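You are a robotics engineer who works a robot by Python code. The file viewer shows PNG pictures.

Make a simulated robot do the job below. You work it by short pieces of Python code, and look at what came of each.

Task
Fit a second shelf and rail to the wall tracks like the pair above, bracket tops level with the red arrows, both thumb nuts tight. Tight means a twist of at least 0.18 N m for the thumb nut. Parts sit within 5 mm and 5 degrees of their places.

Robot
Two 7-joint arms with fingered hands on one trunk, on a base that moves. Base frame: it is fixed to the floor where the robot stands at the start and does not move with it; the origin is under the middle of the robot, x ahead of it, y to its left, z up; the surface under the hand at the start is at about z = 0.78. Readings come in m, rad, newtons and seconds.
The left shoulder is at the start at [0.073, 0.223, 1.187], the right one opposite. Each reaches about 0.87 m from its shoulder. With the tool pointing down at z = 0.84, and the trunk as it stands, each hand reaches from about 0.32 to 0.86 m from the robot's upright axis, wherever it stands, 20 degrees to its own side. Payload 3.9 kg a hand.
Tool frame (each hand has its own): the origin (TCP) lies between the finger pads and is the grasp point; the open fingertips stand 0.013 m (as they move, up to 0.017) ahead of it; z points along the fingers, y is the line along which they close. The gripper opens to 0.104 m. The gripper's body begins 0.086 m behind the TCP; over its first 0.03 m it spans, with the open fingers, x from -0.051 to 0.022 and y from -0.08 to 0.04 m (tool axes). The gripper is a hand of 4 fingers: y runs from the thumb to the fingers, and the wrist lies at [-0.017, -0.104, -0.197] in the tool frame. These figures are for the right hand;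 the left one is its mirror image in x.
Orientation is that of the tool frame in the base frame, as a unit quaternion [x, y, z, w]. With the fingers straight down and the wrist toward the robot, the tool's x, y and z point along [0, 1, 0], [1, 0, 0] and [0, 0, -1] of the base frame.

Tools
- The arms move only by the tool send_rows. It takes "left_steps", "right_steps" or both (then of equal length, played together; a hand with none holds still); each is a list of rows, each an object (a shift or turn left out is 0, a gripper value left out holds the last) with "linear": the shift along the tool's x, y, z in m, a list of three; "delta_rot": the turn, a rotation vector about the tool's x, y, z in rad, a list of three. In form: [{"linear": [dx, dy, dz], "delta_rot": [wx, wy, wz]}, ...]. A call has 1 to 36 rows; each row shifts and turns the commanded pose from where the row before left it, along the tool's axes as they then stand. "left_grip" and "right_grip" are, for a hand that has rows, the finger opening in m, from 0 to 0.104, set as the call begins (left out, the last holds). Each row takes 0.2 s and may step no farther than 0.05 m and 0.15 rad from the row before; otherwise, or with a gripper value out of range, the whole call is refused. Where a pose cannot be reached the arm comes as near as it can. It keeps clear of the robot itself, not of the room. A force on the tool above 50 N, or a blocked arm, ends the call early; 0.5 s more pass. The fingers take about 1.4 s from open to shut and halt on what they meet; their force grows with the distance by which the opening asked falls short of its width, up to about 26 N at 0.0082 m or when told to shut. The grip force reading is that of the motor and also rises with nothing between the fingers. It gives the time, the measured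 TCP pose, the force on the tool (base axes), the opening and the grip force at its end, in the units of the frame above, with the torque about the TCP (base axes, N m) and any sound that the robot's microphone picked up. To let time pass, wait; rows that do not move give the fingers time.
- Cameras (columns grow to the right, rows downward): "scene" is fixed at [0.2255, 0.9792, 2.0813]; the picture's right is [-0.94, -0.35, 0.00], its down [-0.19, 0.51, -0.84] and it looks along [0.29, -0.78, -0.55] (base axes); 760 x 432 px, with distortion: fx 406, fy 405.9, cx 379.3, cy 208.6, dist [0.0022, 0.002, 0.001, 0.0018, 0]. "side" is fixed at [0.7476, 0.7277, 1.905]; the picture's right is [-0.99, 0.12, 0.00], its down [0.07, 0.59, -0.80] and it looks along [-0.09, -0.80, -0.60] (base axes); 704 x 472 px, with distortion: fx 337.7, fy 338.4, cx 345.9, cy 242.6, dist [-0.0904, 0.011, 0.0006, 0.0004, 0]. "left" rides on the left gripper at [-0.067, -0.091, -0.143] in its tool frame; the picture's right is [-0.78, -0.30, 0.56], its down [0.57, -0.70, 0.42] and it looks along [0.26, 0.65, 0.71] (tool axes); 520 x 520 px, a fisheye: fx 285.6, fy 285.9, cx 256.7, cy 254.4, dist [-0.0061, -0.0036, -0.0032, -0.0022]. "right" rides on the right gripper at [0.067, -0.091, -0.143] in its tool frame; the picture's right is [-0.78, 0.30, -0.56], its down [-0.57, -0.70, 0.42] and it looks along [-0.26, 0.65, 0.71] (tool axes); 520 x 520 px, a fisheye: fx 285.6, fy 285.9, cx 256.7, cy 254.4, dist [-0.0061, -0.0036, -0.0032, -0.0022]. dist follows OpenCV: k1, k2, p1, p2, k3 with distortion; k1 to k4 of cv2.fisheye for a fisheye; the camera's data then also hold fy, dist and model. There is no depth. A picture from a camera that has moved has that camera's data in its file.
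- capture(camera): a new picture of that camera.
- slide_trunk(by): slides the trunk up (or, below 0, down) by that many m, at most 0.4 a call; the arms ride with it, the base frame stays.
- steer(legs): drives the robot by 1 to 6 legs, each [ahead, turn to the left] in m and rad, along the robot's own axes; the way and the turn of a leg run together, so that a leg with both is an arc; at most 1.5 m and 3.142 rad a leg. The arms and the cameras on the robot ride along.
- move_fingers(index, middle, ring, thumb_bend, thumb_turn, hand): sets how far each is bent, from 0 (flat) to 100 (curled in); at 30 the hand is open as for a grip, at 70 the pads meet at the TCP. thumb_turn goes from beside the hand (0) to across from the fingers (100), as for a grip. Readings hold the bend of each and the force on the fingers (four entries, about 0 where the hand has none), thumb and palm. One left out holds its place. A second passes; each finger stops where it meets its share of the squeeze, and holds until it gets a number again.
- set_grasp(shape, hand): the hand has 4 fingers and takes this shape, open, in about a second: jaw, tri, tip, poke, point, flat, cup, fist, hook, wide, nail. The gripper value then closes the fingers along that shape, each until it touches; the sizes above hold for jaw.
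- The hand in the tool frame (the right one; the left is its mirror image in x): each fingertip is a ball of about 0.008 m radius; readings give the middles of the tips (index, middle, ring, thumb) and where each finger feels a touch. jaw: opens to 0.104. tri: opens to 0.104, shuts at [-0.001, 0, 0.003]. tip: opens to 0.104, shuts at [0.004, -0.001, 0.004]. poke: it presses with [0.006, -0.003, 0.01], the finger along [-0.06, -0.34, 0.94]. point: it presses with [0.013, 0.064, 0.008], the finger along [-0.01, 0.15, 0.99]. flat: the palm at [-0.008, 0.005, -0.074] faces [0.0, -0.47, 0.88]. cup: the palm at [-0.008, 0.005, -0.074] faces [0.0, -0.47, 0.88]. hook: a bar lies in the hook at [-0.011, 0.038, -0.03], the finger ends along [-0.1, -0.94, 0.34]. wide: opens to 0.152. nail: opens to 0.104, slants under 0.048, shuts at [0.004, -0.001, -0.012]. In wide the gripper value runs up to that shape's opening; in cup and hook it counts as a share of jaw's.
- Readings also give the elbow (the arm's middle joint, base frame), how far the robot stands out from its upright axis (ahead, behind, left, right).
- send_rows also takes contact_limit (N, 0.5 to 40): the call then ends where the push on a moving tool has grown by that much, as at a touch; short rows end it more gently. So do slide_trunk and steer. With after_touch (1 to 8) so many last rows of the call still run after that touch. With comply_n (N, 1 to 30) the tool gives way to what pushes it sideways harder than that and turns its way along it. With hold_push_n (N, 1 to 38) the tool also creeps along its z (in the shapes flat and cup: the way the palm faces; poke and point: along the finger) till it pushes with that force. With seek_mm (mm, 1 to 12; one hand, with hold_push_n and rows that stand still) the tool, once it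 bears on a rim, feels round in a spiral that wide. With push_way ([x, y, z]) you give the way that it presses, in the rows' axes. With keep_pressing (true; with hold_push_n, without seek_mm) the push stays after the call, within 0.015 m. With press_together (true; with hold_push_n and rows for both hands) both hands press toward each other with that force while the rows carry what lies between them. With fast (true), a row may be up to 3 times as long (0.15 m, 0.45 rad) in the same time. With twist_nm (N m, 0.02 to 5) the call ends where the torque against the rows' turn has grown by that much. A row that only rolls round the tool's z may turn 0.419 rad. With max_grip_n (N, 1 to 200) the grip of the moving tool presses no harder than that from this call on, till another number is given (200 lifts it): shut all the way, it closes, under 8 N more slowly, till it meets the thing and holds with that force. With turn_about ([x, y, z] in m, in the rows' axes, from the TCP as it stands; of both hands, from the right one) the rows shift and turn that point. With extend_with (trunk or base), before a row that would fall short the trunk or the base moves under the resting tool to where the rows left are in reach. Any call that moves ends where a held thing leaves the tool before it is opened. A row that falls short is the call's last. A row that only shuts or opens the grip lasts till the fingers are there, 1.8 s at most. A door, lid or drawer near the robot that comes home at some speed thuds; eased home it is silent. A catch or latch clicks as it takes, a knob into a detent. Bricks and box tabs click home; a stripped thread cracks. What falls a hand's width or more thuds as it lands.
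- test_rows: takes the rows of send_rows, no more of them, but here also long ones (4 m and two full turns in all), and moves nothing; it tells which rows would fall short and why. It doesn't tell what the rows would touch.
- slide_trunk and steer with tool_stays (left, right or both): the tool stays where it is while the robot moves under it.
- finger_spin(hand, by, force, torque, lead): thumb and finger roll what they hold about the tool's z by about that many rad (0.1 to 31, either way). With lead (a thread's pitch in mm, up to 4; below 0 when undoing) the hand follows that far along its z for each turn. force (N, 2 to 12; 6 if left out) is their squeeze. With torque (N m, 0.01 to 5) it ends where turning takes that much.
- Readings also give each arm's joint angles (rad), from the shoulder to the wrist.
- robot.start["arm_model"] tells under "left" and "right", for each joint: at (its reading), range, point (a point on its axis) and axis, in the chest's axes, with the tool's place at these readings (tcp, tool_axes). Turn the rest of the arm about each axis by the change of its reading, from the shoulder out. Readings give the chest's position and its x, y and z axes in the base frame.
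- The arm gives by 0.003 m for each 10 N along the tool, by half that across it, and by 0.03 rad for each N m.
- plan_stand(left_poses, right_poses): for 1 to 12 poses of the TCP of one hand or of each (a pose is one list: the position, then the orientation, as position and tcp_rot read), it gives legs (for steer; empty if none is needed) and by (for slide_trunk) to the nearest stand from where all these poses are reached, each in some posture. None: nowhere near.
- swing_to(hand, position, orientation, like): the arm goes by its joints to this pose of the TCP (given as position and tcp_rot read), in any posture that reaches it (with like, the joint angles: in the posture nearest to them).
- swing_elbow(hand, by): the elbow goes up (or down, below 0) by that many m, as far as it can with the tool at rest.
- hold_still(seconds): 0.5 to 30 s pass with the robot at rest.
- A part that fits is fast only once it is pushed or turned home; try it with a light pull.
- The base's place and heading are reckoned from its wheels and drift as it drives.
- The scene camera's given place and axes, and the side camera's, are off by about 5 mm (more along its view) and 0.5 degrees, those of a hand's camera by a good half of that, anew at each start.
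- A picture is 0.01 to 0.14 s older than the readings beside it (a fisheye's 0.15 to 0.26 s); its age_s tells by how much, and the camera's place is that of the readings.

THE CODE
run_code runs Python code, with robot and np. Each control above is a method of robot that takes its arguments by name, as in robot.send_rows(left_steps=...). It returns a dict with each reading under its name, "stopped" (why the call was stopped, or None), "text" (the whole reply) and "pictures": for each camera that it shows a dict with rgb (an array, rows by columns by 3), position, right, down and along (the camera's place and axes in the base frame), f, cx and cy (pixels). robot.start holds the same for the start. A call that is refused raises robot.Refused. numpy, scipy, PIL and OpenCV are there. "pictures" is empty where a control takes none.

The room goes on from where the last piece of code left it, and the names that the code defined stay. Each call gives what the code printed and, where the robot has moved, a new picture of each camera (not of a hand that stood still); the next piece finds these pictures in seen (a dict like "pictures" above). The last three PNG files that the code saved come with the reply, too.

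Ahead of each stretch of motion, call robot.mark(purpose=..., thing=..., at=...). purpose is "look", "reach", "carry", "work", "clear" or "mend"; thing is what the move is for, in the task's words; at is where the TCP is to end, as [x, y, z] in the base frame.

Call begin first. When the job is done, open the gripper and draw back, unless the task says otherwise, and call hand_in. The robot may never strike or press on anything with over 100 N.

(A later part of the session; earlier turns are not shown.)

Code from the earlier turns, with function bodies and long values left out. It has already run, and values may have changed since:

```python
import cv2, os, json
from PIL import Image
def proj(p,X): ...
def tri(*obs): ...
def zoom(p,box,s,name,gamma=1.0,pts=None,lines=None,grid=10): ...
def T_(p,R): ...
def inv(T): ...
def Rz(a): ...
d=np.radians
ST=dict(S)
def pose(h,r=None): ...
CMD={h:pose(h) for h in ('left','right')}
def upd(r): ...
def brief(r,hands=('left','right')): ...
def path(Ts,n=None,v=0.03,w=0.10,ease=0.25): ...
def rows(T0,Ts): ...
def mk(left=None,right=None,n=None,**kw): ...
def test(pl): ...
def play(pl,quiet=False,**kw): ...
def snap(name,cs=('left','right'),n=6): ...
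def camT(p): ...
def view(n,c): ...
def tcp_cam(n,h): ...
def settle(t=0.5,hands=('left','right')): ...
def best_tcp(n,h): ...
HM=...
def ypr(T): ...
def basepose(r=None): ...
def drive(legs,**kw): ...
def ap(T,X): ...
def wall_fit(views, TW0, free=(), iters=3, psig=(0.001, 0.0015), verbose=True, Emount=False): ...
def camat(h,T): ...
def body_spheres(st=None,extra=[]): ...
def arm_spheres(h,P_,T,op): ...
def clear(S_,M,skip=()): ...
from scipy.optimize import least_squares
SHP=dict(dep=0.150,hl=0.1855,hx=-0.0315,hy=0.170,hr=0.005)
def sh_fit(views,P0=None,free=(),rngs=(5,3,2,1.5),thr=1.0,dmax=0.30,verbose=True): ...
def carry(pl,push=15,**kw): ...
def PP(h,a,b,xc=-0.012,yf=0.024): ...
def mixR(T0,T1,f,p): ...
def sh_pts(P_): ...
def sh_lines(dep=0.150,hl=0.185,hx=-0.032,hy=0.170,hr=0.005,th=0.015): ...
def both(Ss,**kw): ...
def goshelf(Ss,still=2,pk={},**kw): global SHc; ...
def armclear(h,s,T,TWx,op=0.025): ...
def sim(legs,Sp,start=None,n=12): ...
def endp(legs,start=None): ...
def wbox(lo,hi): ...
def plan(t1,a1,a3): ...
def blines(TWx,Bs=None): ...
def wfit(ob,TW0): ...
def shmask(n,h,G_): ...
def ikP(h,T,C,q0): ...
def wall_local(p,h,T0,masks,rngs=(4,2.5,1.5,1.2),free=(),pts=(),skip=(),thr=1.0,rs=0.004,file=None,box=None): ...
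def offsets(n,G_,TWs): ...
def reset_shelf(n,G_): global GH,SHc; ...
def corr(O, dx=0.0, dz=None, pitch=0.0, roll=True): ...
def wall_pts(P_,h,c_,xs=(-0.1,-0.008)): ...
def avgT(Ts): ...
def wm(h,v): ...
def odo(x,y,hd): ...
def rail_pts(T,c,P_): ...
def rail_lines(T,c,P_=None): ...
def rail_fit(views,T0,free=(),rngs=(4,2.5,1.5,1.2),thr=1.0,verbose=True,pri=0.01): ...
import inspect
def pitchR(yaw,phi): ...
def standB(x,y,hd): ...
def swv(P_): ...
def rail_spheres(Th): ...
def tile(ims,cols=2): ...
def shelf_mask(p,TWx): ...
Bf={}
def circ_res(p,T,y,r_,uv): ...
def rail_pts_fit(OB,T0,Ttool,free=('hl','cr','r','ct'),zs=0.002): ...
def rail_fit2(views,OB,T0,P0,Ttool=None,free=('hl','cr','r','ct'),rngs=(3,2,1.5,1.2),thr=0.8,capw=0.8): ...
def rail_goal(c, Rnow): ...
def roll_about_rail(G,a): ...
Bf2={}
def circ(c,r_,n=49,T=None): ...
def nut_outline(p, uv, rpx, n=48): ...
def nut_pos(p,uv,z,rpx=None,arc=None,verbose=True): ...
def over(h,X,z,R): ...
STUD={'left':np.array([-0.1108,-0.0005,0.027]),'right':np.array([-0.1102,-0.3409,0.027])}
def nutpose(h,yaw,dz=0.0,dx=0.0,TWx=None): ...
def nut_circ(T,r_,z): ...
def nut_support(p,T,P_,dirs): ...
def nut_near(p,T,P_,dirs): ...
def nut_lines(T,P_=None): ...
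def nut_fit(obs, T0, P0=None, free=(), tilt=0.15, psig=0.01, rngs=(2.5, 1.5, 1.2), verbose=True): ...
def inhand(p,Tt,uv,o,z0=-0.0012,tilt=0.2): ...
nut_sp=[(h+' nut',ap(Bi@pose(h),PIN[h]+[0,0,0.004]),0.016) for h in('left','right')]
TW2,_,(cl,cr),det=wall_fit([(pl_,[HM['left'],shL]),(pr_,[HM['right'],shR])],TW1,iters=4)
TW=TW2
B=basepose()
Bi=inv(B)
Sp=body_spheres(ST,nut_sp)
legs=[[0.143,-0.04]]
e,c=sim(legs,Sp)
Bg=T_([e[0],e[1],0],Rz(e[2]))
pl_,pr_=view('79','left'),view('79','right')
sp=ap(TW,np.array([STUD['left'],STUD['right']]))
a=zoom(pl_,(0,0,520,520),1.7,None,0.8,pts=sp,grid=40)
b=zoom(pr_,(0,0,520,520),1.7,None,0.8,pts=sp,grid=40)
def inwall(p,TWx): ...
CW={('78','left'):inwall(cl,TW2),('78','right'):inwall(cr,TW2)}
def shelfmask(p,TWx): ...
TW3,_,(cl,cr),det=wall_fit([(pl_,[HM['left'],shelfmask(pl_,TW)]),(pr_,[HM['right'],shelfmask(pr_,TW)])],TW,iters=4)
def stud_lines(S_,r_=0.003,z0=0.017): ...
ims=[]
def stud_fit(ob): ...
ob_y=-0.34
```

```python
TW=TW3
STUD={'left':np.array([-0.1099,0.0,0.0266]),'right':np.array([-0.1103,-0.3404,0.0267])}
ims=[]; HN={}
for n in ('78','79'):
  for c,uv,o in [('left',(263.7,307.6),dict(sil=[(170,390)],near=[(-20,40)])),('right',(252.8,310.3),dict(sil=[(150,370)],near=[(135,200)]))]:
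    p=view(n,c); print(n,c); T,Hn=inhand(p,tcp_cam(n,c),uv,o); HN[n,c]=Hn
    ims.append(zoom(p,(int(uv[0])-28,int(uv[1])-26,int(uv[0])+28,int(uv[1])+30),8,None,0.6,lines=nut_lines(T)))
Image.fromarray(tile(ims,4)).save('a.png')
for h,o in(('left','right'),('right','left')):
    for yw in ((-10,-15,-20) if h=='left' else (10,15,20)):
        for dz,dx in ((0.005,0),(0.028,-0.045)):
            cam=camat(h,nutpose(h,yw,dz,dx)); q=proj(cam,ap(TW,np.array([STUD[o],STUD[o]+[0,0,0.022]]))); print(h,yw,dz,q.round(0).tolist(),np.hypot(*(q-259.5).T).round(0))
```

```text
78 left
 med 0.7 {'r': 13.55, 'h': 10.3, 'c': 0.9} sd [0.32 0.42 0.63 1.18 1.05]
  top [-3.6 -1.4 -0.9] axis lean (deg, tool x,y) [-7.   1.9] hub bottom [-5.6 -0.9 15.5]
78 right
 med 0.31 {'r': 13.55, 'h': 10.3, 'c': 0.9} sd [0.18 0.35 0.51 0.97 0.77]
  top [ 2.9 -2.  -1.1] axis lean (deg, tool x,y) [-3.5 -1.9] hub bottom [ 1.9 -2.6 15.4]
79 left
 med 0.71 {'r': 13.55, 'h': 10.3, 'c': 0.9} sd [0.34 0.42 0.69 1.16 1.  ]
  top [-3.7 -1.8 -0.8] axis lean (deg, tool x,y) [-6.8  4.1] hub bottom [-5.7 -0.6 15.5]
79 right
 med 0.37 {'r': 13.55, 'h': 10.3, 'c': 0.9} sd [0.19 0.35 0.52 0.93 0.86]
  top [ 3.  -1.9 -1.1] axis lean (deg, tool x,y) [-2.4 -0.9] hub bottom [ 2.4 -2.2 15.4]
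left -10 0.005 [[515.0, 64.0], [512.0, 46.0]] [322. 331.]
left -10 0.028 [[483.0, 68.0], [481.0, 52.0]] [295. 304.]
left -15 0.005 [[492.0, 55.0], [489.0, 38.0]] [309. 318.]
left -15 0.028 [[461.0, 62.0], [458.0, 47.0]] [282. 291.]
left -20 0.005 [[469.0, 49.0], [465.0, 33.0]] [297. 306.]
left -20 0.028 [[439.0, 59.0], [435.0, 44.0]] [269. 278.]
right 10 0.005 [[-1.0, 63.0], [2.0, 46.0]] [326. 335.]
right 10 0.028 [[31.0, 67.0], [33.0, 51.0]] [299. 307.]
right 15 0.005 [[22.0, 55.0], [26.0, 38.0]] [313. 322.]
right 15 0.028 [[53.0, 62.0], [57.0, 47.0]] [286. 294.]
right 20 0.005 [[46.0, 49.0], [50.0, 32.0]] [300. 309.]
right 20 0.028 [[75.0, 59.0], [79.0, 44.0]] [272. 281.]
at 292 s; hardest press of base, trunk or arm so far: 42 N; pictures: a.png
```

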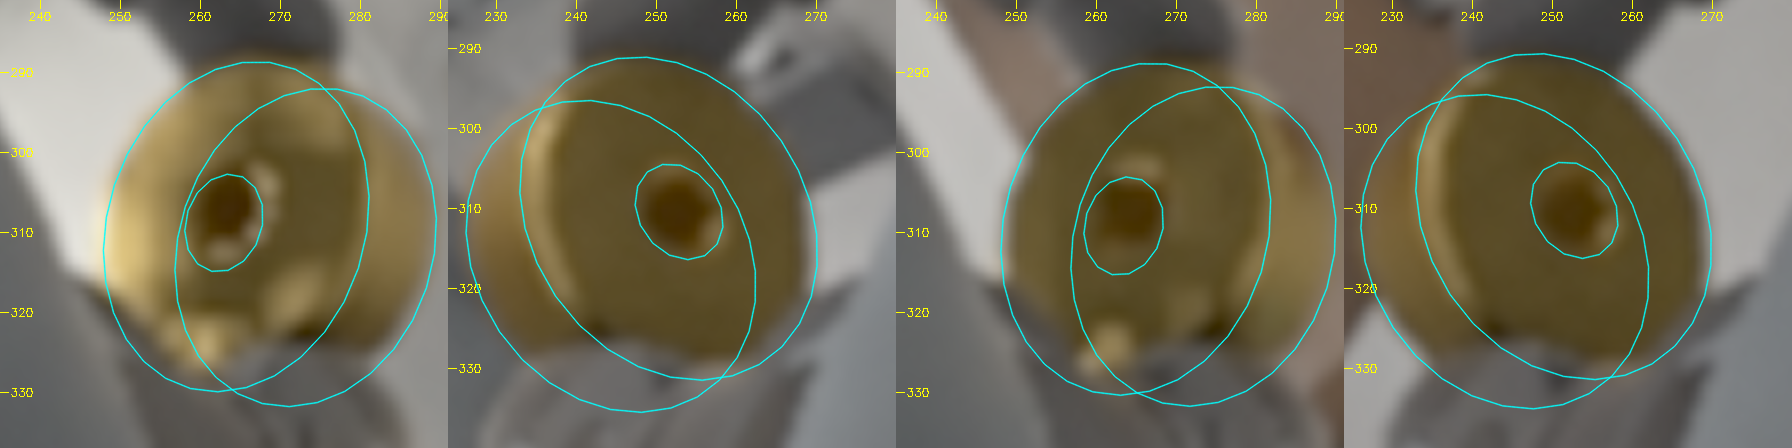

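```python
def tool_in_wall(n,h): return camT(CW[n,h])@inv(camT(view(n,h)))@tcp_cam(n,h)
HUB={'left':np.array([-0.0044,-0.0015,0.0154]),'right':np.array([0.0030,-0.0020,0.0154])}
Tv=tool_in_wall('79','right'); print(ypr(Tv),ypr(inv(TW)@CMD['right']),ypr(inv(TW)@pose('right')),ap(Tv,HUB['right']).round(4))
Rg=pitchR(d(10),0); Tg=T_(STUD['right']+[0,0,0.005]-Rg@HUB['right'],Rg); D_=inv(Tv)@Tg
TH=CMD['right']@D_; Tm=mixR(CMD['right'],TH,0.7,CMD['right'][:3,3]*0.25+TH[:3,3]*0.75+[0,0,0.006])
pl=mk(right=[Tm,TH],v=0.014,w=0.05); test(pl)
robot.mark(purpose='carry',thing='thumb nut',at=TH[:3,3].tolist())
pl['right']+=[TH]*2
r=play(pl); print(r['right_touch'],ap(inv(TW),np.array(r['right_elbow'])).round(3))
snap('80',n=12); pl_,pr_=view('80','left'),view('80','right')
a=zoom(pl_,(445,30,505,90),12,None,0.6,grid=10); b=zoom(pr_,(170,250,310,390),720/140,None,0.6)
Image.fromarray(tile([a,b])).save('a.png')
```

```text
[  99.12    0.02 -179.87] [  99.2     0.12 -179.81] [  99.12    0.07 -179.75] [-0.159  -0.3486  0.0567]
test: 6 rows every row is in reach
right fingertips at the last pose, as now bent (base frame): [[0.845, -1.004, 1.199], [0.827, -1.025, 1.26], [0.828, -1.045, 1.267], [0.81, -1.017, 1.201]]
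t 293.4 stopped: None | base [0.123, -0.6415, -0.181] chest [0.1226, -0.6393, 1.4816]
right [0.8294, -1.0135, 1.2007] dev [-1.3  1.7 -1.5] [0.2 0.  0.3] F [0.0, 0.0, 0.9] M [0.0, 0.04, 0.02] open 0.0234 grip 8.3 ff [6.9, 0.1, 0.1, 0.0, 6.8, 0.1] q [ 0.87  0.38 -0.18  1.04  0.57 -1.2  -0.09]
   left_mean force : [0.23, 0.12, -0.86]
   left_touch : [[-0.0073, 0.0142, 0.0044], None, None, [0.0, -0.0123, 0.0036]]
   right_mean force : [0.21, 0.15, -0.96]
   right_touch : [[0.0073, 0.0131, 0.0039], None, None, [0.001, -0.0135, 0.0019]]
   right joints allow a turn about the tool's z of : [1.396, -0.524]
   hardest press of base, trunk or arm so far : 42 N
   stops so far : 1
[[0.0073, 0.0131, 0.0039], None, None, [0.001, -0.0135, 0.0019]] [-0.553 -0.329  0.182]
at 293 s; hardest press of base, trunk or arm so far: 42 N; pictures: scene, right, side, a.png
```

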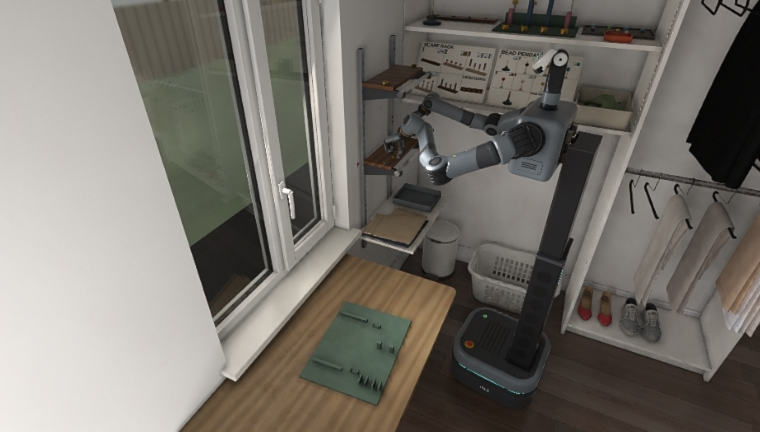

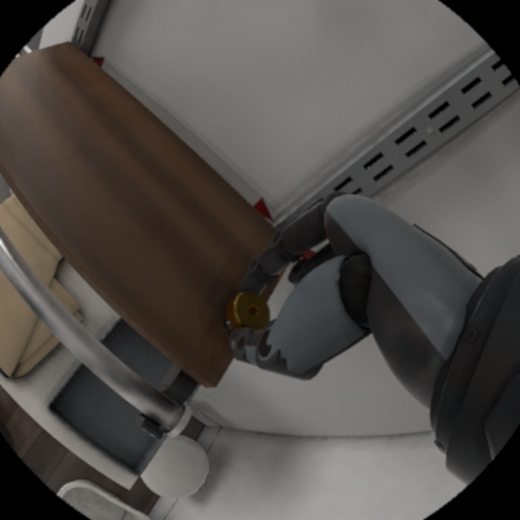

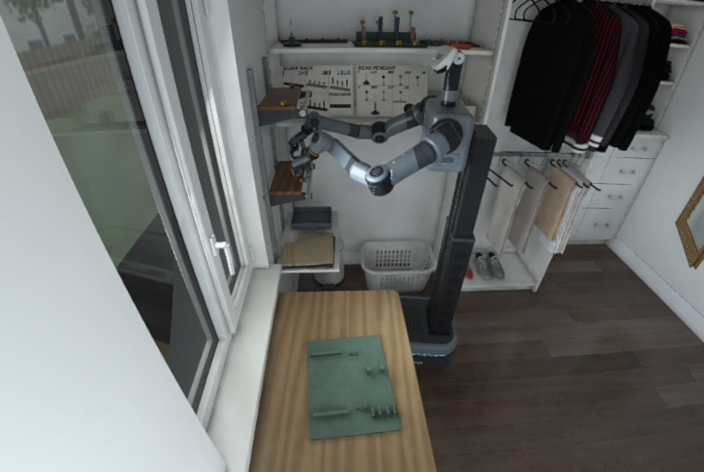

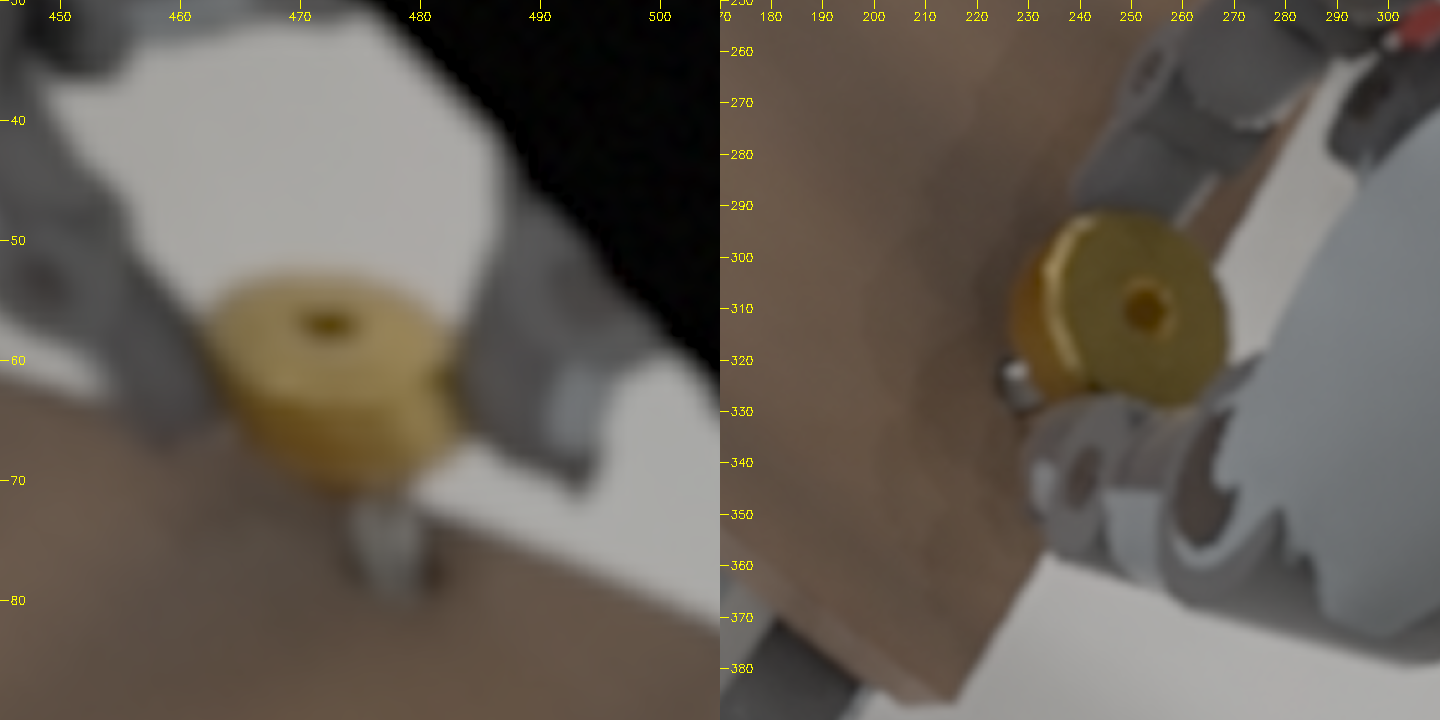

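```python
TW4,_,(cl,cr),det=wall_fit([(pl_,[HM['left'],shelfmask(pl_,TW),np.array([[400,0],[520,0],[520,90],[430,70]])]),(pr_,[HM['right'],shelfmask(pr_,TW)])],TW,iters=3)
CW['80','left']=inwall(cl,TW4); CW['80','right']=inwall(cr,TW4); wl,wr=CW['80','left'],CW['80','right']
X,e=tri((wl,(472.4,56.8)),(wr,(252.8,310.3))); print('nut top',(X*1e3).round(1),e)
Tn,_=nut_fit([dict(p=wr,hole=np.array((252.8,310.3)),sil=[(160,370)]),dict(p=wl,hole=np.array((472.4,56.9)),sil=[(235,320),(40,70),(110,150)])],T_(X,np.eye(3)),tilt=0.1,psig=0.005)
print('fit top',(Tn[:3,3]*1e3).round(1),'up axis',np.degrees(Tn[:2,2]).round(1),'hub',(ap(Tn,np.array([0,0,-0.0165]))*1e3).round(1))
print('in hand',(ap(inv(tool_in_wall('80','right')),Tn[:3,3])*1e3).round(1))
L=nut_lines(Tn)+stud_lines(STUD['right'],0.0037,0.0185)+[circ([0,0,-0.0165],0.007,25,Tn)]
a=zoom(wl,(455,45,495,85),18,None,0.6,grid=5,lines=L); b=zoom(wr,(215,285,275,345),12,None,0.5,grid=5,lines=L)
c=zoom(wl,(455,45,495,85),18,None,0.6,grid=5); e=zoom(wr,(215,308,245,338),24,None,0.5,grid=5)
Image.fromarray(tile([a,b,c,e])).save('a.png')
```

```text
wall [ 0.9543 -0.6775  1.156 ] -2.92 {}
  L10 R2 rms 0.12 [-0.3  0.2 -0.9  0.4 -0.  -0.1]
  L0 R8 rms 0.11 [ 0.   0.2  1.  -0.1 -0.2  0.1]
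nut top [-108.3 -339.6   47.1] [[0.3, 0.2], [0.4, -0.5]]
 med 0.3 {'r': 13.55, 'h': 10.3, 'c': 0.9} sd [0.22 0.14 0.22 1.06 1.02]
fit top [-108.  -340.1   46.7] up axis [ 2.3 -0.9] hub [-108.7 -339.8   30.2]
in hand [ 3.2 -2.5 -2.6]
at 293 s; hardest press of base, trunk or arm so far: 42 N; pictures: a.png
```

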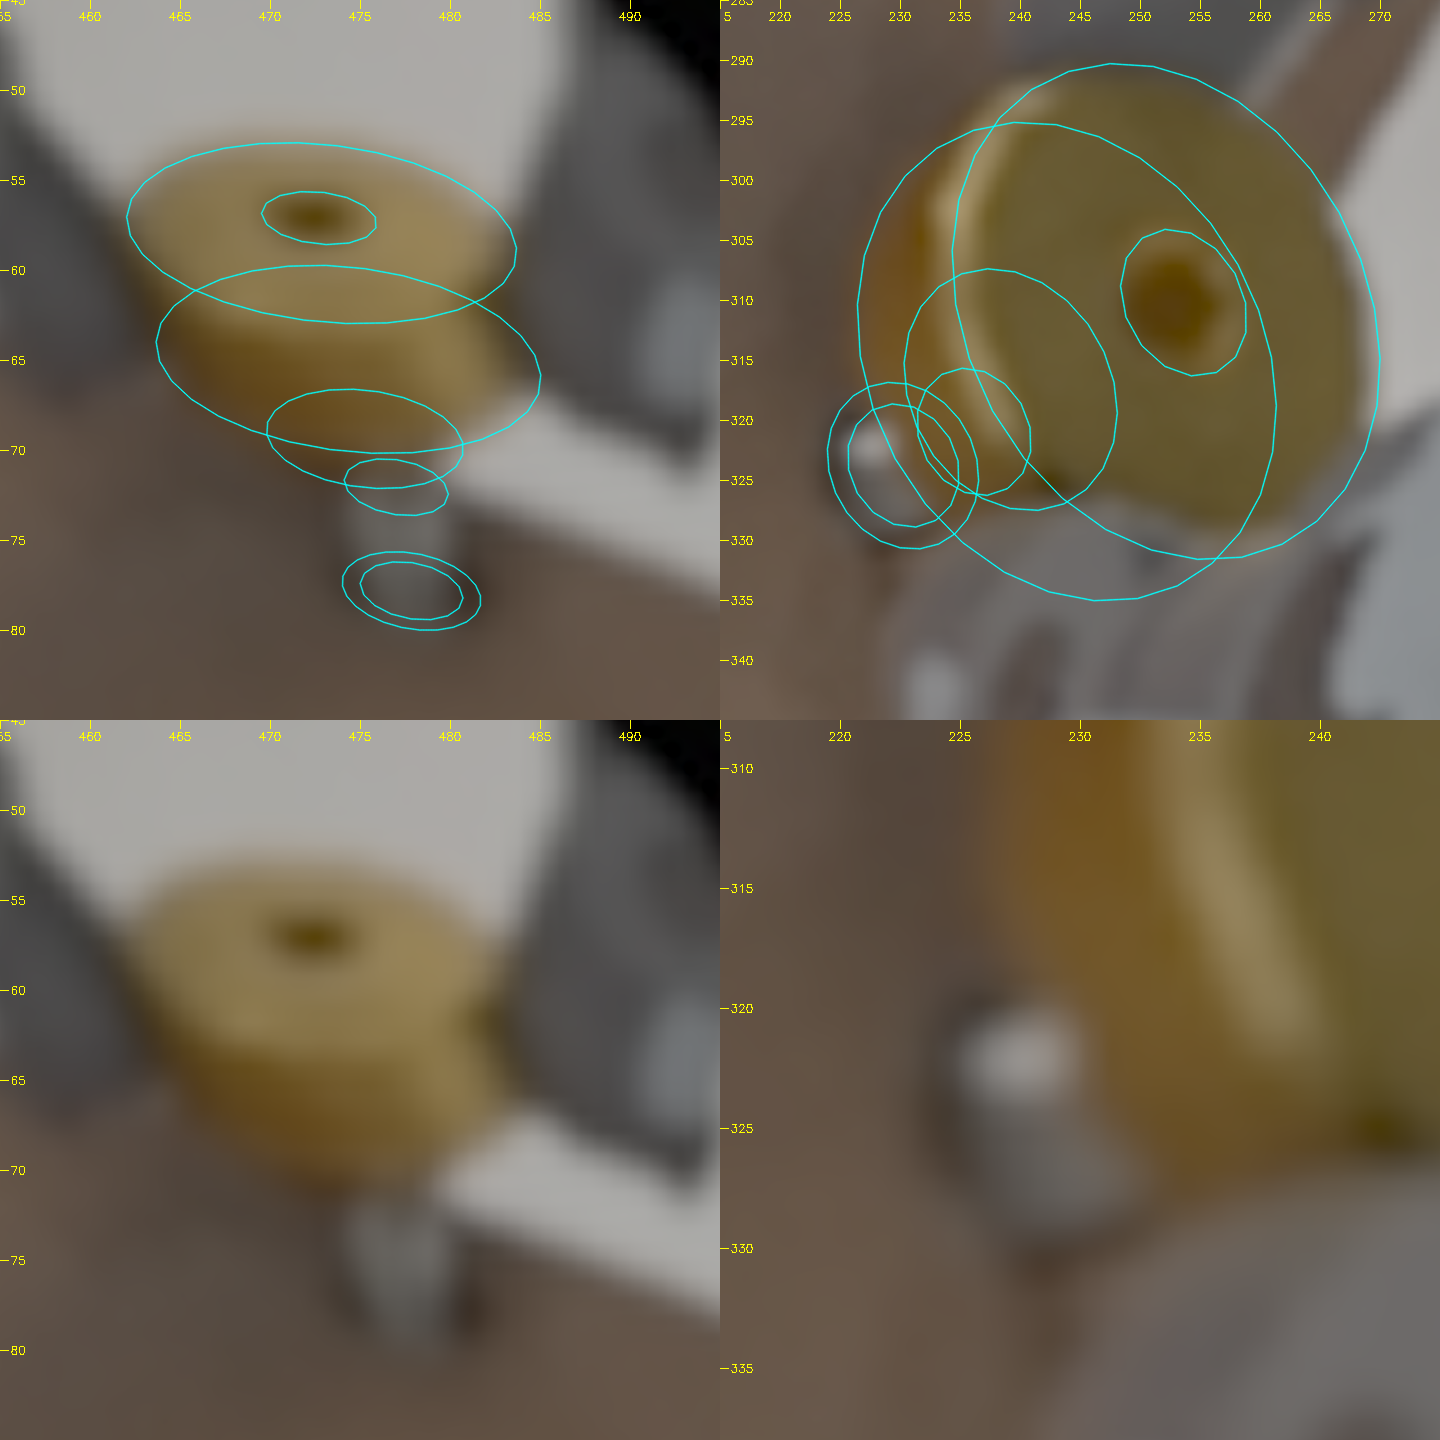

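```python
C0=CMD['right'].copy(); P0=best_tcp('80','right')
Ta=wm('right',[-0.0018,-0.0003,-0.0008]); Tb=wm('right',[-0.0018,-0.0003,-0.0125])
robot.mark(purpose='carry',thing='thumb nut',at=Tb[:3,3].tolist())
pl={'right':[Ta]+path([Ta,Tb],8,ease=0)}
r=play(pl,contact_limit=1.5); print(r.get('right_touch')); settle(0.5,('right',))
snap('81',n=12); pl_,pr_=view('81','left'),view('81','right')
print('went',((inv(TW)@best_tcp('81','right'))[:3,3]-(inv(TW)@P0)[:3,3])*1e3)
a=zoom(pl_,(450,45,500,90),16,None,0.6,grid=5); b=zoom(pr_,(205,275,285,347),10,None,0.5)
Image.fromarray(tile([a,b])).save('a.png')
```

```text
t 295.4 stopped: stopped in row 7 (right hand): the force on the tool changed by as much as was asked; the commanded pose now lies on the row's line, as far along as the tool got | base [0.123, -0.6415, -0.181] chest [0.1233, -0.6379, 1.4812]
right [0.8285, -1.0155, 1.1939] dev [-0.4 -0.1  4.2] [ 0.  -0.1 -0.1] F [2.8, -0.1, -2.2] M [-0.01, -0.06, -0.04] open 0.0235 grip 8.1 ff [7.8, 0.2, 0.1, 0.1, 5.8, 0.0] q [ 0.85  0.38 -0.18  1.05  0.57 -1.19 -0.1 ]
   left_touch : [[-0.0078, 0.0137, 0.0046], None, None, [0.0002, -0.0127, 0.0023]]
   right_touch : [[0.0077, 0.0133, 0.0051], None, None, [0.0007, -0.0127, 0.0024]]
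   right joints allow a turn about the tool's z of : [1.571, -0.524]
   hardest press of base, trunk or arm so far : 42 N
   stops so far : 1
   stopped in row 7 (right hand) : the force on the tool changed by as much as was asked; the commanded pose now lies on the row's line, as far along as the tool got
[[0.0077, 0.0133, 0.0051], None, None, [0.0007, -0.0127, 0.0024]]
settled t 295.9 {'right': ([1.82, -0.19, -2.45], [-0.01, -0.04, 0.0], 0.0235, [7.5, 0.0, 0.0, 0.1, 6.0, 0.0])}
went [-1.1754 -1.0923 -7.7611]
at 296 s; hardest press of base, trunk or arm so far: 42 N; pictures: scene, right, side, a.png
```

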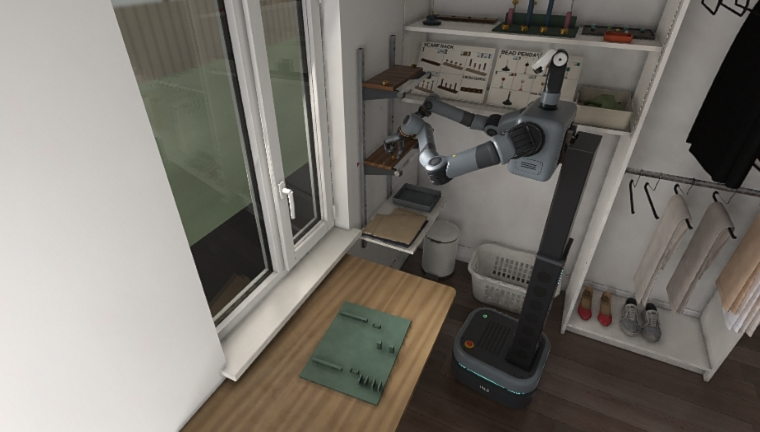

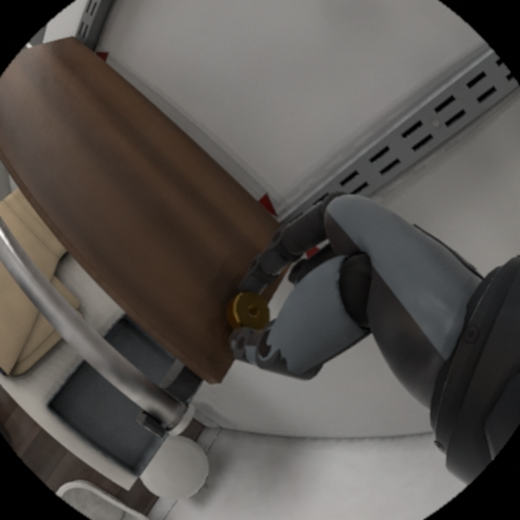

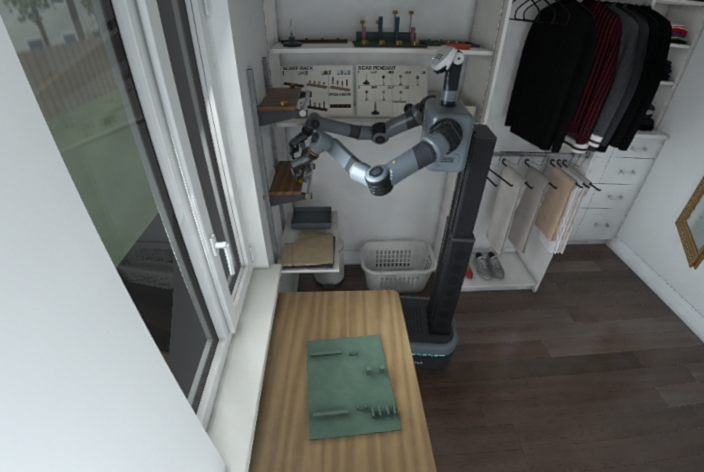

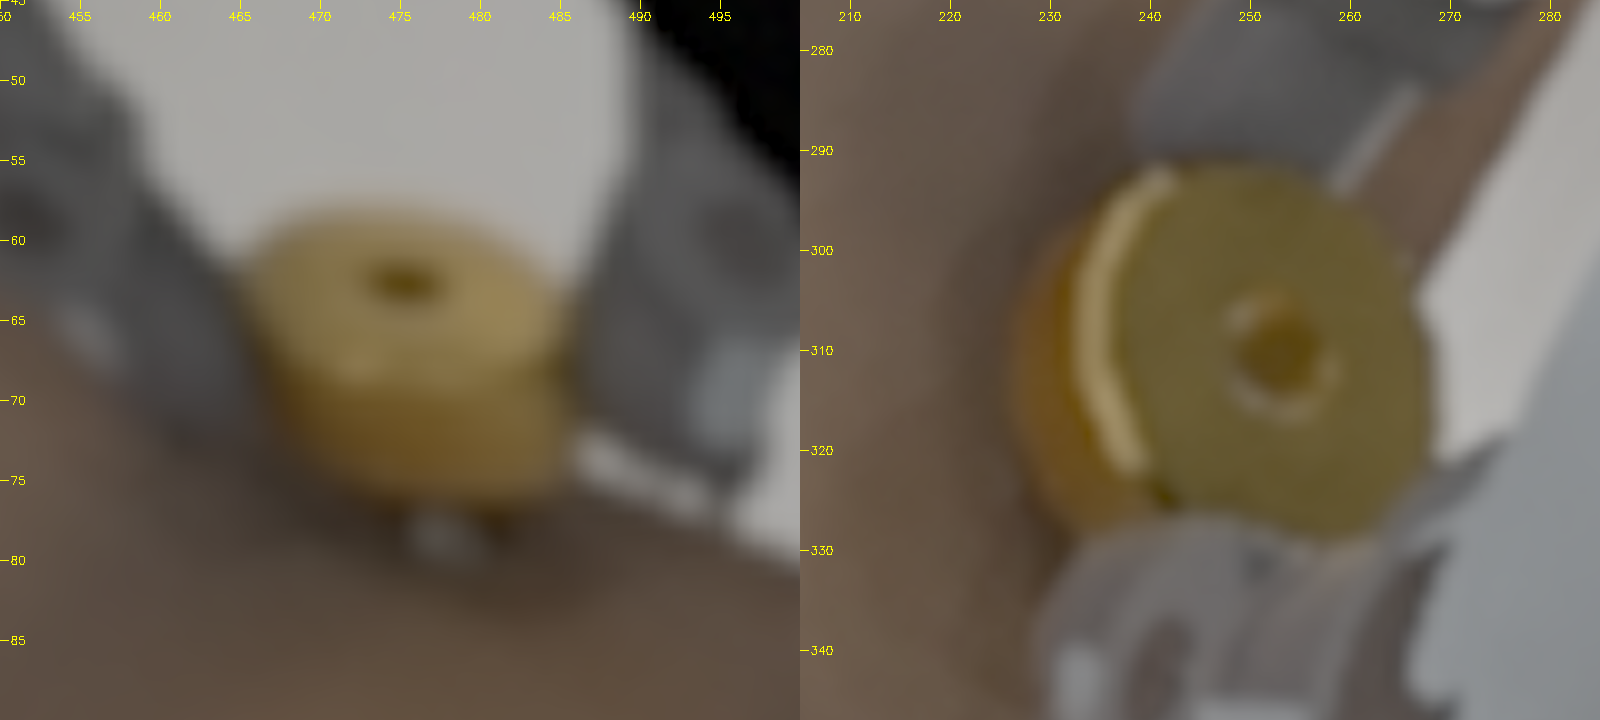

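```python
robot.mark(purpose='work',thing='thumb nut',at=(CMD['right'][:3,3]-[0,0,0.002]).tolist())
r=upd(robot.finger_spin(hand='right',by=12.6,force=6,torque=0.25,lead=1.0)); print(r['text'][:1500]); CMD['right']=pose('right'); brief(r,['right'])
snap('82',n=12); pl_,pr_=view('82','left'),view('82','right')
print('went',((inv(TW)@best_tcp('82','right'))[:3,3]-(inv(TW)@best_tcp('81','right'))[:3,3])*1e3, ap(inv(TW),np.array(r['right_elbow'])).round(3))
a=zoom(pl_,(450,45,500,90),16,None,0.6,grid=5); b=zoom(pr_,(205,275,285,347),10,None,0.5)
Image.fromarray(tile([a,b])).save('a.png')
```

```text
clock: 355.5
left_position: [0.7968, -0.6753, 1.2254]
left_tcp_rot: [0.784, 0.621, 0.001, 0.0]
left_wrist_force: [0.4, 0.0, -0.4]
left_mean force: [-0.01, -0.23, -0.33]
left_ft_torque: [-0.02, 0.0, 0.0]
left_opening: 0.0213
left_gripper_force: 10.1
left_shape: tip
left_bend: [63.0, 100.0, 100.0, 62.0, 100.0]
left_finger forces: [8.0, 0.1, 0.0, 0.0, 8.1, 0.0]
left_fingertips: [[-0.0087, 0.0172, 0.0034], [0.0115, -0.0023, -0.0568], [0.0301, -0.0048, -0.0656], [-0.0004, -0.0203, 0.0032]]
left_touch: [[-0.0084, 0.0133, 0.0033], -, -, [0.0003, -0.0137, 0.0027]]
left_joint angles: [0.916, 0.667, -0.913, 1.648, 0.593, -1.307, 0.984]
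left_elbow: [0.4949, -0.3542, 1.3651]
right_position: [0.8326, -1.0122, 1.1936]
right_tcp_rot: [0.971, 0.238, 0.005, 0.002]
right_wrist_force: [-1.2, 0.2, 0.3]
right_mean force: [-0.59, -0.22, -0.34]
right_ft_torque: [0.03, -0.02, 0.01]
right_opening: 0.0305
right_gripper_force: 0.0
right_shape: tip
right_bend: [59.0, 93.0, 95.0, 58.0, 100.0]
right_finger forces: [0.0, 0.1, 0.0, 0.1, 0.3, 0.0]
right_fingertips: [[0.0083, 0.0213, 0.0044], [-0.0117, -0.004, -0.0472], [-0.0303, -0.0065, -0.055], [-0.0002, -0.0241, 0.0027]]
right_joint angles: [1.009, 0.098, -0.093, 0.709, -0.333, -1.396, 1.196]
right_elbow: [0.4243, -0.8953, 1.3494]
trunk travel left (down, up): [-0.934, 0.006]
robot x, y, heading: [0.123, -0.6415, -0.181]
stands out: [0.811, 0.235, 0.42, 0.3]
chest position: [0.1206, -0.6388, 1.4812]
chest axes: [[0.9843, -0.1766, -0.0002], [0.1766, 0.9843
t 355.5 stopped: None | base [0.123, -0.6415, -0.181] chest [0.1206, -0.6388, 1.4812]
right [0.8326, -1.0122, 1.1936] dev [0. 0. 0.] [0. 0. 0.] F [-1.2, 0.2, 0.3] M [0.03, -0.02, 0.01] open 0.0305 grip 0.0 ff [0.0, 0.1, 0.0, 0.1, 0.3, 0.0] q [ 1.01  0.1  -0.09  0.71 -0.33 -1.4   1.2 ]
   left_mean force : [-0.01, -0.23, -0.33]
   left_touch : [[-0.0084, 0.0133, 0.0033], None, None, [0.0003, -0.0137, 0.0027]]
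   right_mean force : [-0.59, -0.22, -0.34]
   hardest press of base, trunk or arm so far : 42 N
   stops so far : 1
   fingers rolled : 8.552
   strokes : 8
went [ 2.6501  2.1451 -0.526 ] [-0.521 -0.243  0.195]
at 356 s; hardest press of base, trunk or arm so far: 42 N; pictures: scene, right, side, a.png
```

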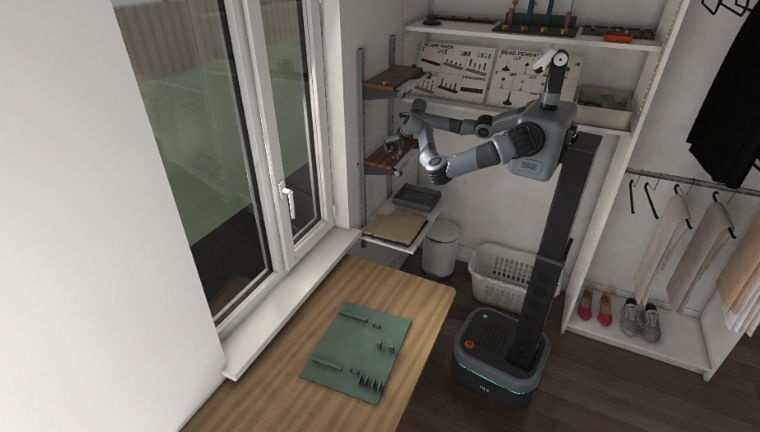

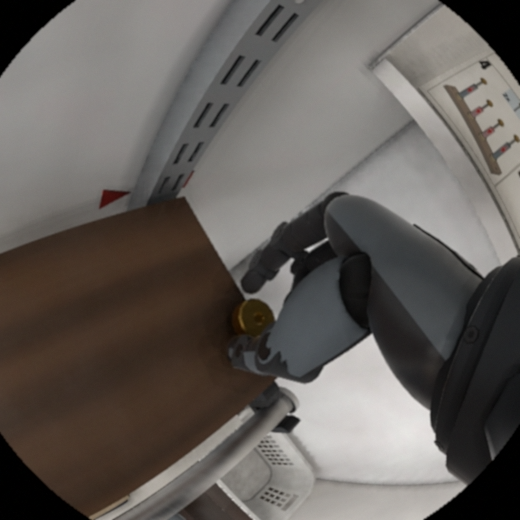

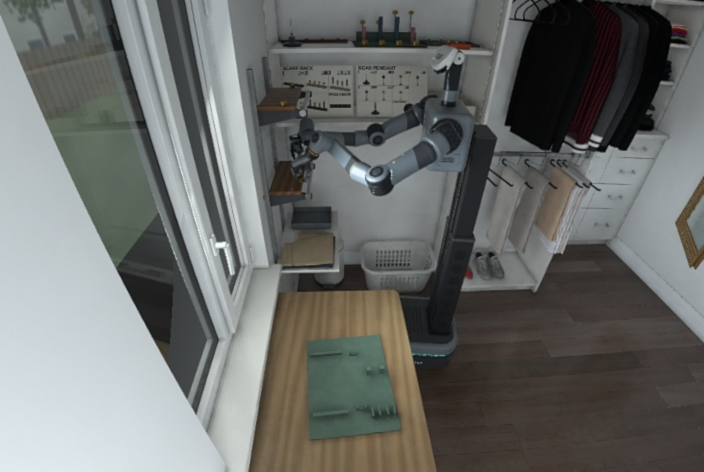

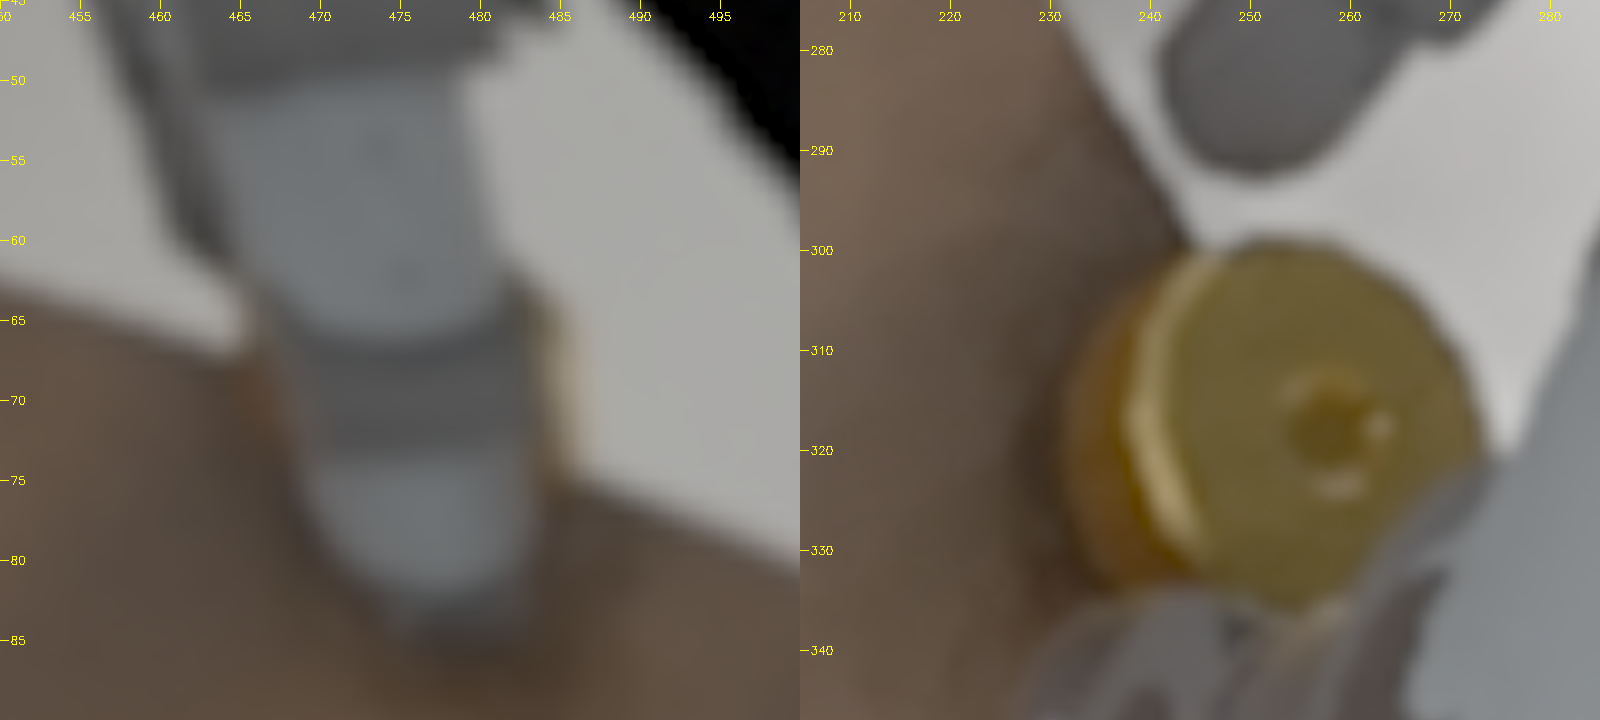

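```python
print(r['text'][1400:]); print(ypr(inv(TW)@pose('right')))
TW5,_,(cl,cr),det=wall_fit([(pl_,[HM['left'],shelfmask(pl_,TW),np.array([[300,0],[520,0],[520,90],[430,70]])]),(pr_,[HM['right'],shelfmask(pr_,TW)])],TW4,iters=3)
CW['82','left']=inwall(cl,TW5); CW['82','right']=inwall(cr,TW5); wl,wr=CW['82','left'],CW['82','right']
def on_axis(p,uv,S_):
    s=least_squares(lambda z: proj(p,[S_[0],S_[1],z[0]])[0]-uv,[0.035],x_scale=0.001); return round(s.x[0]*1e3,1),s.fun.round(1)
print('now',on_axis(wr,(258.3,318),STUD['right']),'in hand',(ap(inv(tool_in_wall('82','right')),np.r_[STUD['right'][:2],0.037])*1e3).round(1))
p81l,p81r=view('81','left'),view('81','right')
TW6,_,(cl1,cr1),det=wall_fit([(p81l,[HM['left'],shelfmask(p81l,TW),np.array([[400,0],[520,0],[520,90],[430,70]])]),(p81r,[HM['right'],shelfmask(p81r,TW)])],TW4,iters=3)
CW['81','left']=inwall(cl1,TW6); CW['81','right']=inwall(cr1,TW6)
print('before',on_axis(CW['81','right'],(252.8,310.2),STUD['right']),on_axis(CW['81','left'],(475.2,62.5),STUD['right']),tri((CW['81','right'],(252.8,310.2)),(CW['81','left'],(475.2,62.5))))
print('tool z', tool_in_wall('81','right')[:3,3],tool_in_wall('82','right')[:3,3])
```

```text
]
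chest position: [0.1206, -0.6388, 1.4812]
chest axes: [[0.9843, -0.1766, -0.0002], [0.1766, 0.9843, 0.0], [0.0002, 0.0, 1.0]]
hardest press of base, trunk or arm so far: 42 N
stops so far: 1
fingers rolled: 8.552
strokes: 8
[ 30.34  -0.5  179.64]
wall [ 0.9545 -0.676   1.1554] -2.86 {}
  L10 R0 rms 0.07 [-1.1  0.4 -0.2 -0.  -0.4 -0.4]
  L0 R7 rms 0.15 [ 0.2 -0.1  1.5 -0.1 -0.1  0.3]
now (np.float64(38.9), array([1.2, 2.7])) in hand [-3.1 -6.7 -0.7]
wall [ 0.9544 -0.6772  1.1552] -2.79 {}
  L10 R2 rms 0.13 [ 0.9 -0.5 -0.3  0.1 -0.1 -1.1]
  L1 R9 rms 0.50 [-0.6 -1.   0.   0.1 -0.   2.6]
before (np.float64(39.4), array([0.1, 0.2])) (np.float64(39.5), array([ 0.2, -0. ])) (array([-0.1102, -0.3403,  0.0394]), [[0.1, -0.1], [0.1, 0.0]])
tool z [-0.1071 -0.3432  0.0373] [-0.1042 -0.3446  0.0363]
at 356 s; hardest press of base, trunk or arm so far: 42 N; pictures: none, as the robot has not moved
```

```python
CEN={'right':np.array([0.0038,-0.0012,0]),'left':np.array([-0.0041,-0.0006,0])}
CMD['right']=best_tcp('82','right')
T81=best_tcp('81','right'); AX={'right':ap(T81,CEN['right'])+[0.0003,0,-0.001]}
TWr=TW[:3,:3]
def spinpose(h,yaw,dz=0.0):
    R=TWr@pitchR(d(yaw),0); return T_(AX[h]+[0,0,dz]-R@CEN[h],R)
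# left hover from the last wall fix of its own camera
Tv=tool_in_wall('81','left'); NT={'left':np.array([-0.0042,-0.0020,-0.0022])}
Rg=pitchR(d(30),0); Tg=T_(np.r_[STUD['left'][:2],0.0475]-Rg@NT['left'],Rg); THl=CMD['left']@inv(Tv)@Tg
print((inv(TW)@THl)[:3,3],ypr(inv(TW)@THl)); AX['left']=ap(THl,CEN['left'])+[0,0,-0.008]
Cc=T_(ST['chest position'],np.array(ST['chest axes']).T)
for h,ys in (('right',(-60,-30,0,27,0,-40,-72)),('left',(0,30,0,-35,-70))):
    q=np.array(ST[h+'_joint angles'])
    for y in ys:
        T=spinpose(h,y); s=ikP(h,T,Cc,q); q=s['q']; c=clear(arm_spheres(h,s['P'],T,0.036),inv(TW),skip=('shelf2','studL','studR','brL','brR','rail2'))
        print(h,y,s['err'],s['margin'],q.round(2),ap(inv(TW),s['elbow']).round(2),[(k,round(float(v[0]),3),v[1][-5:]) for k,v in sorted(c.items(),key=lambda kv:kv[1][0])[:3]])
t=test({'right':[spinpose('right',y) for y in (-40,-15,10,27,0,-25,-50,-65,-72,-80)],'left':[THl,THl,spinpose('left',40),spinpose('left',30),spinpose('left',0),spinpose('left',-25),spinpose('left',-50),spinpose('left',-60),spinpose('left',-70),spinpose('left',-80)]})
```

```text
[-0.1127  0.005   0.0458] [ 119.97   -0.03 -179.96]
right -60 0.0 0.54 [ 0.99  0.14 -0.19  0.75 -0.24 -1.44  1.22] [-0.53 -0.25  0.19] [('upper', 0.069, 'wrist'), ('upR2', 0.072, 'wrist'), ('trackR', 0.075, ' hand')]
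right -30 0.0 0.71 [ 0.84  0.31 -0.3   1.05  0.1  -1.28  0.75] [-0.55 -0.31  0.17] [('upR2', 0.054, 'wrist'), ('trackR', 0.06, ' hand'), ('upper', 0.07, 'wrist')]
right 0 0.0 0.88 [ 0.84  0.49 -0.4   1.1   0.59 -1.13  0.23] [-0.56 -0.35  0.18] [('upR2', 0.052, 'wrist'), ('trackR', 0.056, ' hand'), ('upper', 0.07, 'wrist')]
right 27 0.0 0.87 [ 0.98  0.57 -0.49  0.91  1.09 -1.1  -0.4 ] [-0.54 -0.36  0.22] [('closet things', 0.038, 'wrist'), ('closet shelf', 0.044, 'wrist'), ('trackR', 0.046, ' hand')]
right 0 0.0 0.96 [ 0.89  0.63 -0.63  1.14  0.76 -1.05  0.35] [-0.57 -0.38  0.21] [('upR2', 0.052, 'wrist'), ('closet shelf', 0.053, 'upper'), ('trackR', 0.056, ' hand')]
right -40 0.0 0.69 [ 0.95  0.54 -0.76  1.08  0.41 -1.32  1.17] [-0.55 -0.35  0.21] [('upR2', 0.059, 'wrist'), ('trackR', 0.064, ' hand'), ('upper', 0.069, 'wrist')]
right -72 0.0 0.48 [ 1.13  0.34 -0.8   0.7   0.35 -1.53  1.61] [-0.51 -0.29  0.24] [('upper', 0.069, 'wrist'), ('wall', 0.075, ' hand'), ('upR2', 0.079, 'wrist')]
left 0 0.0 0.79 [ 1.03  0.6  -1.05  1.38  0.6  -1.21  1.14] [-0.46  0.27  0.23] [('upL2', 0.052, 'wrist'), ('trackL', 0.056, ' hand'), ('upper', 0.071, 'wrist')]
left 30 0.0 0.53 [ 1.16  0.49 -1.2   1.23  0.63 -1.48  1.66] [-0.45  0.23  0.25] [('upL2', 0.054, 'wrist'), ('trackL', 0.06, ' hand'), ('upper', 0.07, 'wrist')]
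left 0 0.0 0.85 [ 1.11  0.66 -1.19  1.39  0.69 -1.16  1.22] [-0.45  0.28  0.25] [('upL2', 0.052, 'wrist'), ('trackL', 0.056, ' hand'), ('upper', 0.071, 'wrist')]
left -35 0.0 1.13 [ 1.09  0.73 -1.12  1.36  1.05 -0.88  0.42] [-0.46  0.3   0.26] [('trackL', 0.044, ' hand'), ('wall', 0.064, ' hand'), ('upL2', 0.071, 'wrist')]
left -70 0.0 0.93 [ 1.12  0.56 -0.85  1.    1.5  -1.08 -0.64] [-0.45  0.25  0.25] [('trackL', 0.051, ' hand'), ('wall', 0.07, ' hand'), ('upL', 0.076, 'wrist')]
test: 10 rows every row is in reach
left fingertips at the last pose, as now bent (base frame): [[0.842, -0.689, 1.188], [0.859, -0.668, 1.249], [0.877, -0.662, 1.257], [0.846, -0.651, 1.189]]
right fingertips at the last pose, as now bent (base frame): [[0.836, -1.034, 1.188], [0.813, -1.011, 1.24], [0.793, -1.01, 1.248], [0.821, -0.989, 1.19]]
at 356 s; hardest press of base, trunk or arm so far: 42 N; pictures: scene, side
```

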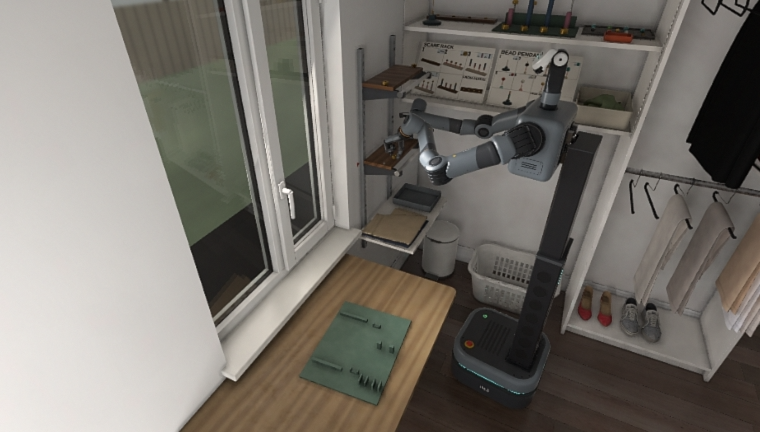

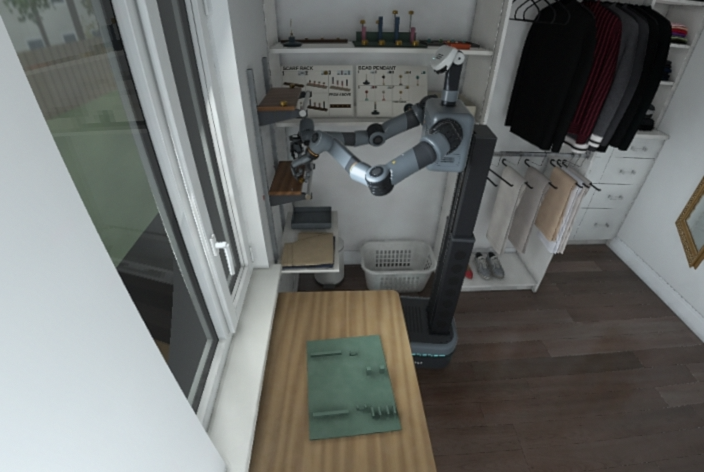

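```python
Tm=mixR(CMD['left'],THl,0.7,CMD['left'][:3,3]*0.25+THl[:3,3]*0.75+[0,0,0.007])
n=13
ys=np.array([ypr(inv(TW)@T)[0]-90 for T in path([spinpose('right',-59.5),spinpose('right',25)],n-1)])
plr=[spinpose('right',-59.5)]+[spinpose('right',y) for y in ys]
pl={'left':path([CMD['left'],Tm,THl],n,v=0.014,w=0.1),'right':plr}
print(max(np.linalg.norm(x['delta_rot']) for h in pl for x in rows(CMD[h],pl[h])),rows(CMD['right'],plr)[0])
for h in pl: pl[h]+=[pl[h][-1]]*2
robot.mark(purpose='carry',thing='thumb nut',at=THl[:3,3].tolist())
r=play(pl,right_grip=0.037); print(r['left_touch'],ap(inv(TW),np.array(r['right_elbow'])).round(3))
snap('83',n=12); pl_,pr_=view('83','left'),view('83','right')
u,v=proj(pr_,ap(TW,STUD['left']))[0].astype(int)
a=zoom(pr_,(u-30,v-35,u+30,v+20),12,None,0.6,grid=10); b=zoom(pl_,(230,275,310,350),9,None,0.5); c=zoom(pr_,(205,275,285,350),9,None,0.5)
Image.fromarray(tile([a,b,c],3)).save('a.png')
```

```text
0.1638864167622677 {'linear': [-0.006724328812519942, -0.002114740156221373, 0.00040305560199671575], 'delta_rot': [0.006463596636553669, -0.009187821379341515, -0.0038141565492183253]}
t 358.7 stopped: None | base [0.123, -0.6415, -0.181] chest [0.1207, -0.6389, 1.4813]
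left [0.8432, -0.6666, 1.2009] dev [-1.3  1.4  0.7] [-0.3 -0.3  0.1] F [-0.3, 0.2, -1.0] M [0.0, -0.02, -0.01] open 0.0219 grip 10.1 ff [8.7, 0.0, 0.1, 0.1, 8.7, 0.0] q [ 1.03  0.4  -0.94  1.22  0.39 -1.57  1.52]
right [0.829, -1.0154, 1.1922] dev [-1.4 -0.7 -0.5] [0.3 0.2 0.2] F [0.0, 0.2, 0.2] M [-0.01, -0.03, -0.01] open 0.0365 grip 0.1 ff [0.0, 0.0, 0.0, 0.0, 0.0, 0.1] q [ 0.94  0.37 -0.09  0.89  0.72 -1.23 -0.48]
   left_mean force : [-0.53, 0.16, -0.48]
   left_touch : [[-0.008, 0.0129, 0.004], None, None, [-0.0001, -0.0132, 0.0026]]
   right_mean force : [0.08, -0.05, 0.38]
   left joints allow a turn about the tool's z of : [2.094, -0.698]
   right joints allow a turn about the tool's z of : [1.745, -0.175]
   hardest press of base, trunk or arm so far : 42 N
   stops so far : 1
[[-0.008, 0.0129, 0.004], None, None, [-0.0001, -0.0132, 0.0026]] [-0.541 -0.321  0.198]
at 359 s; hardest press of base, trunk or arm so far: 42 N; pictures: scene, right, left, side
```

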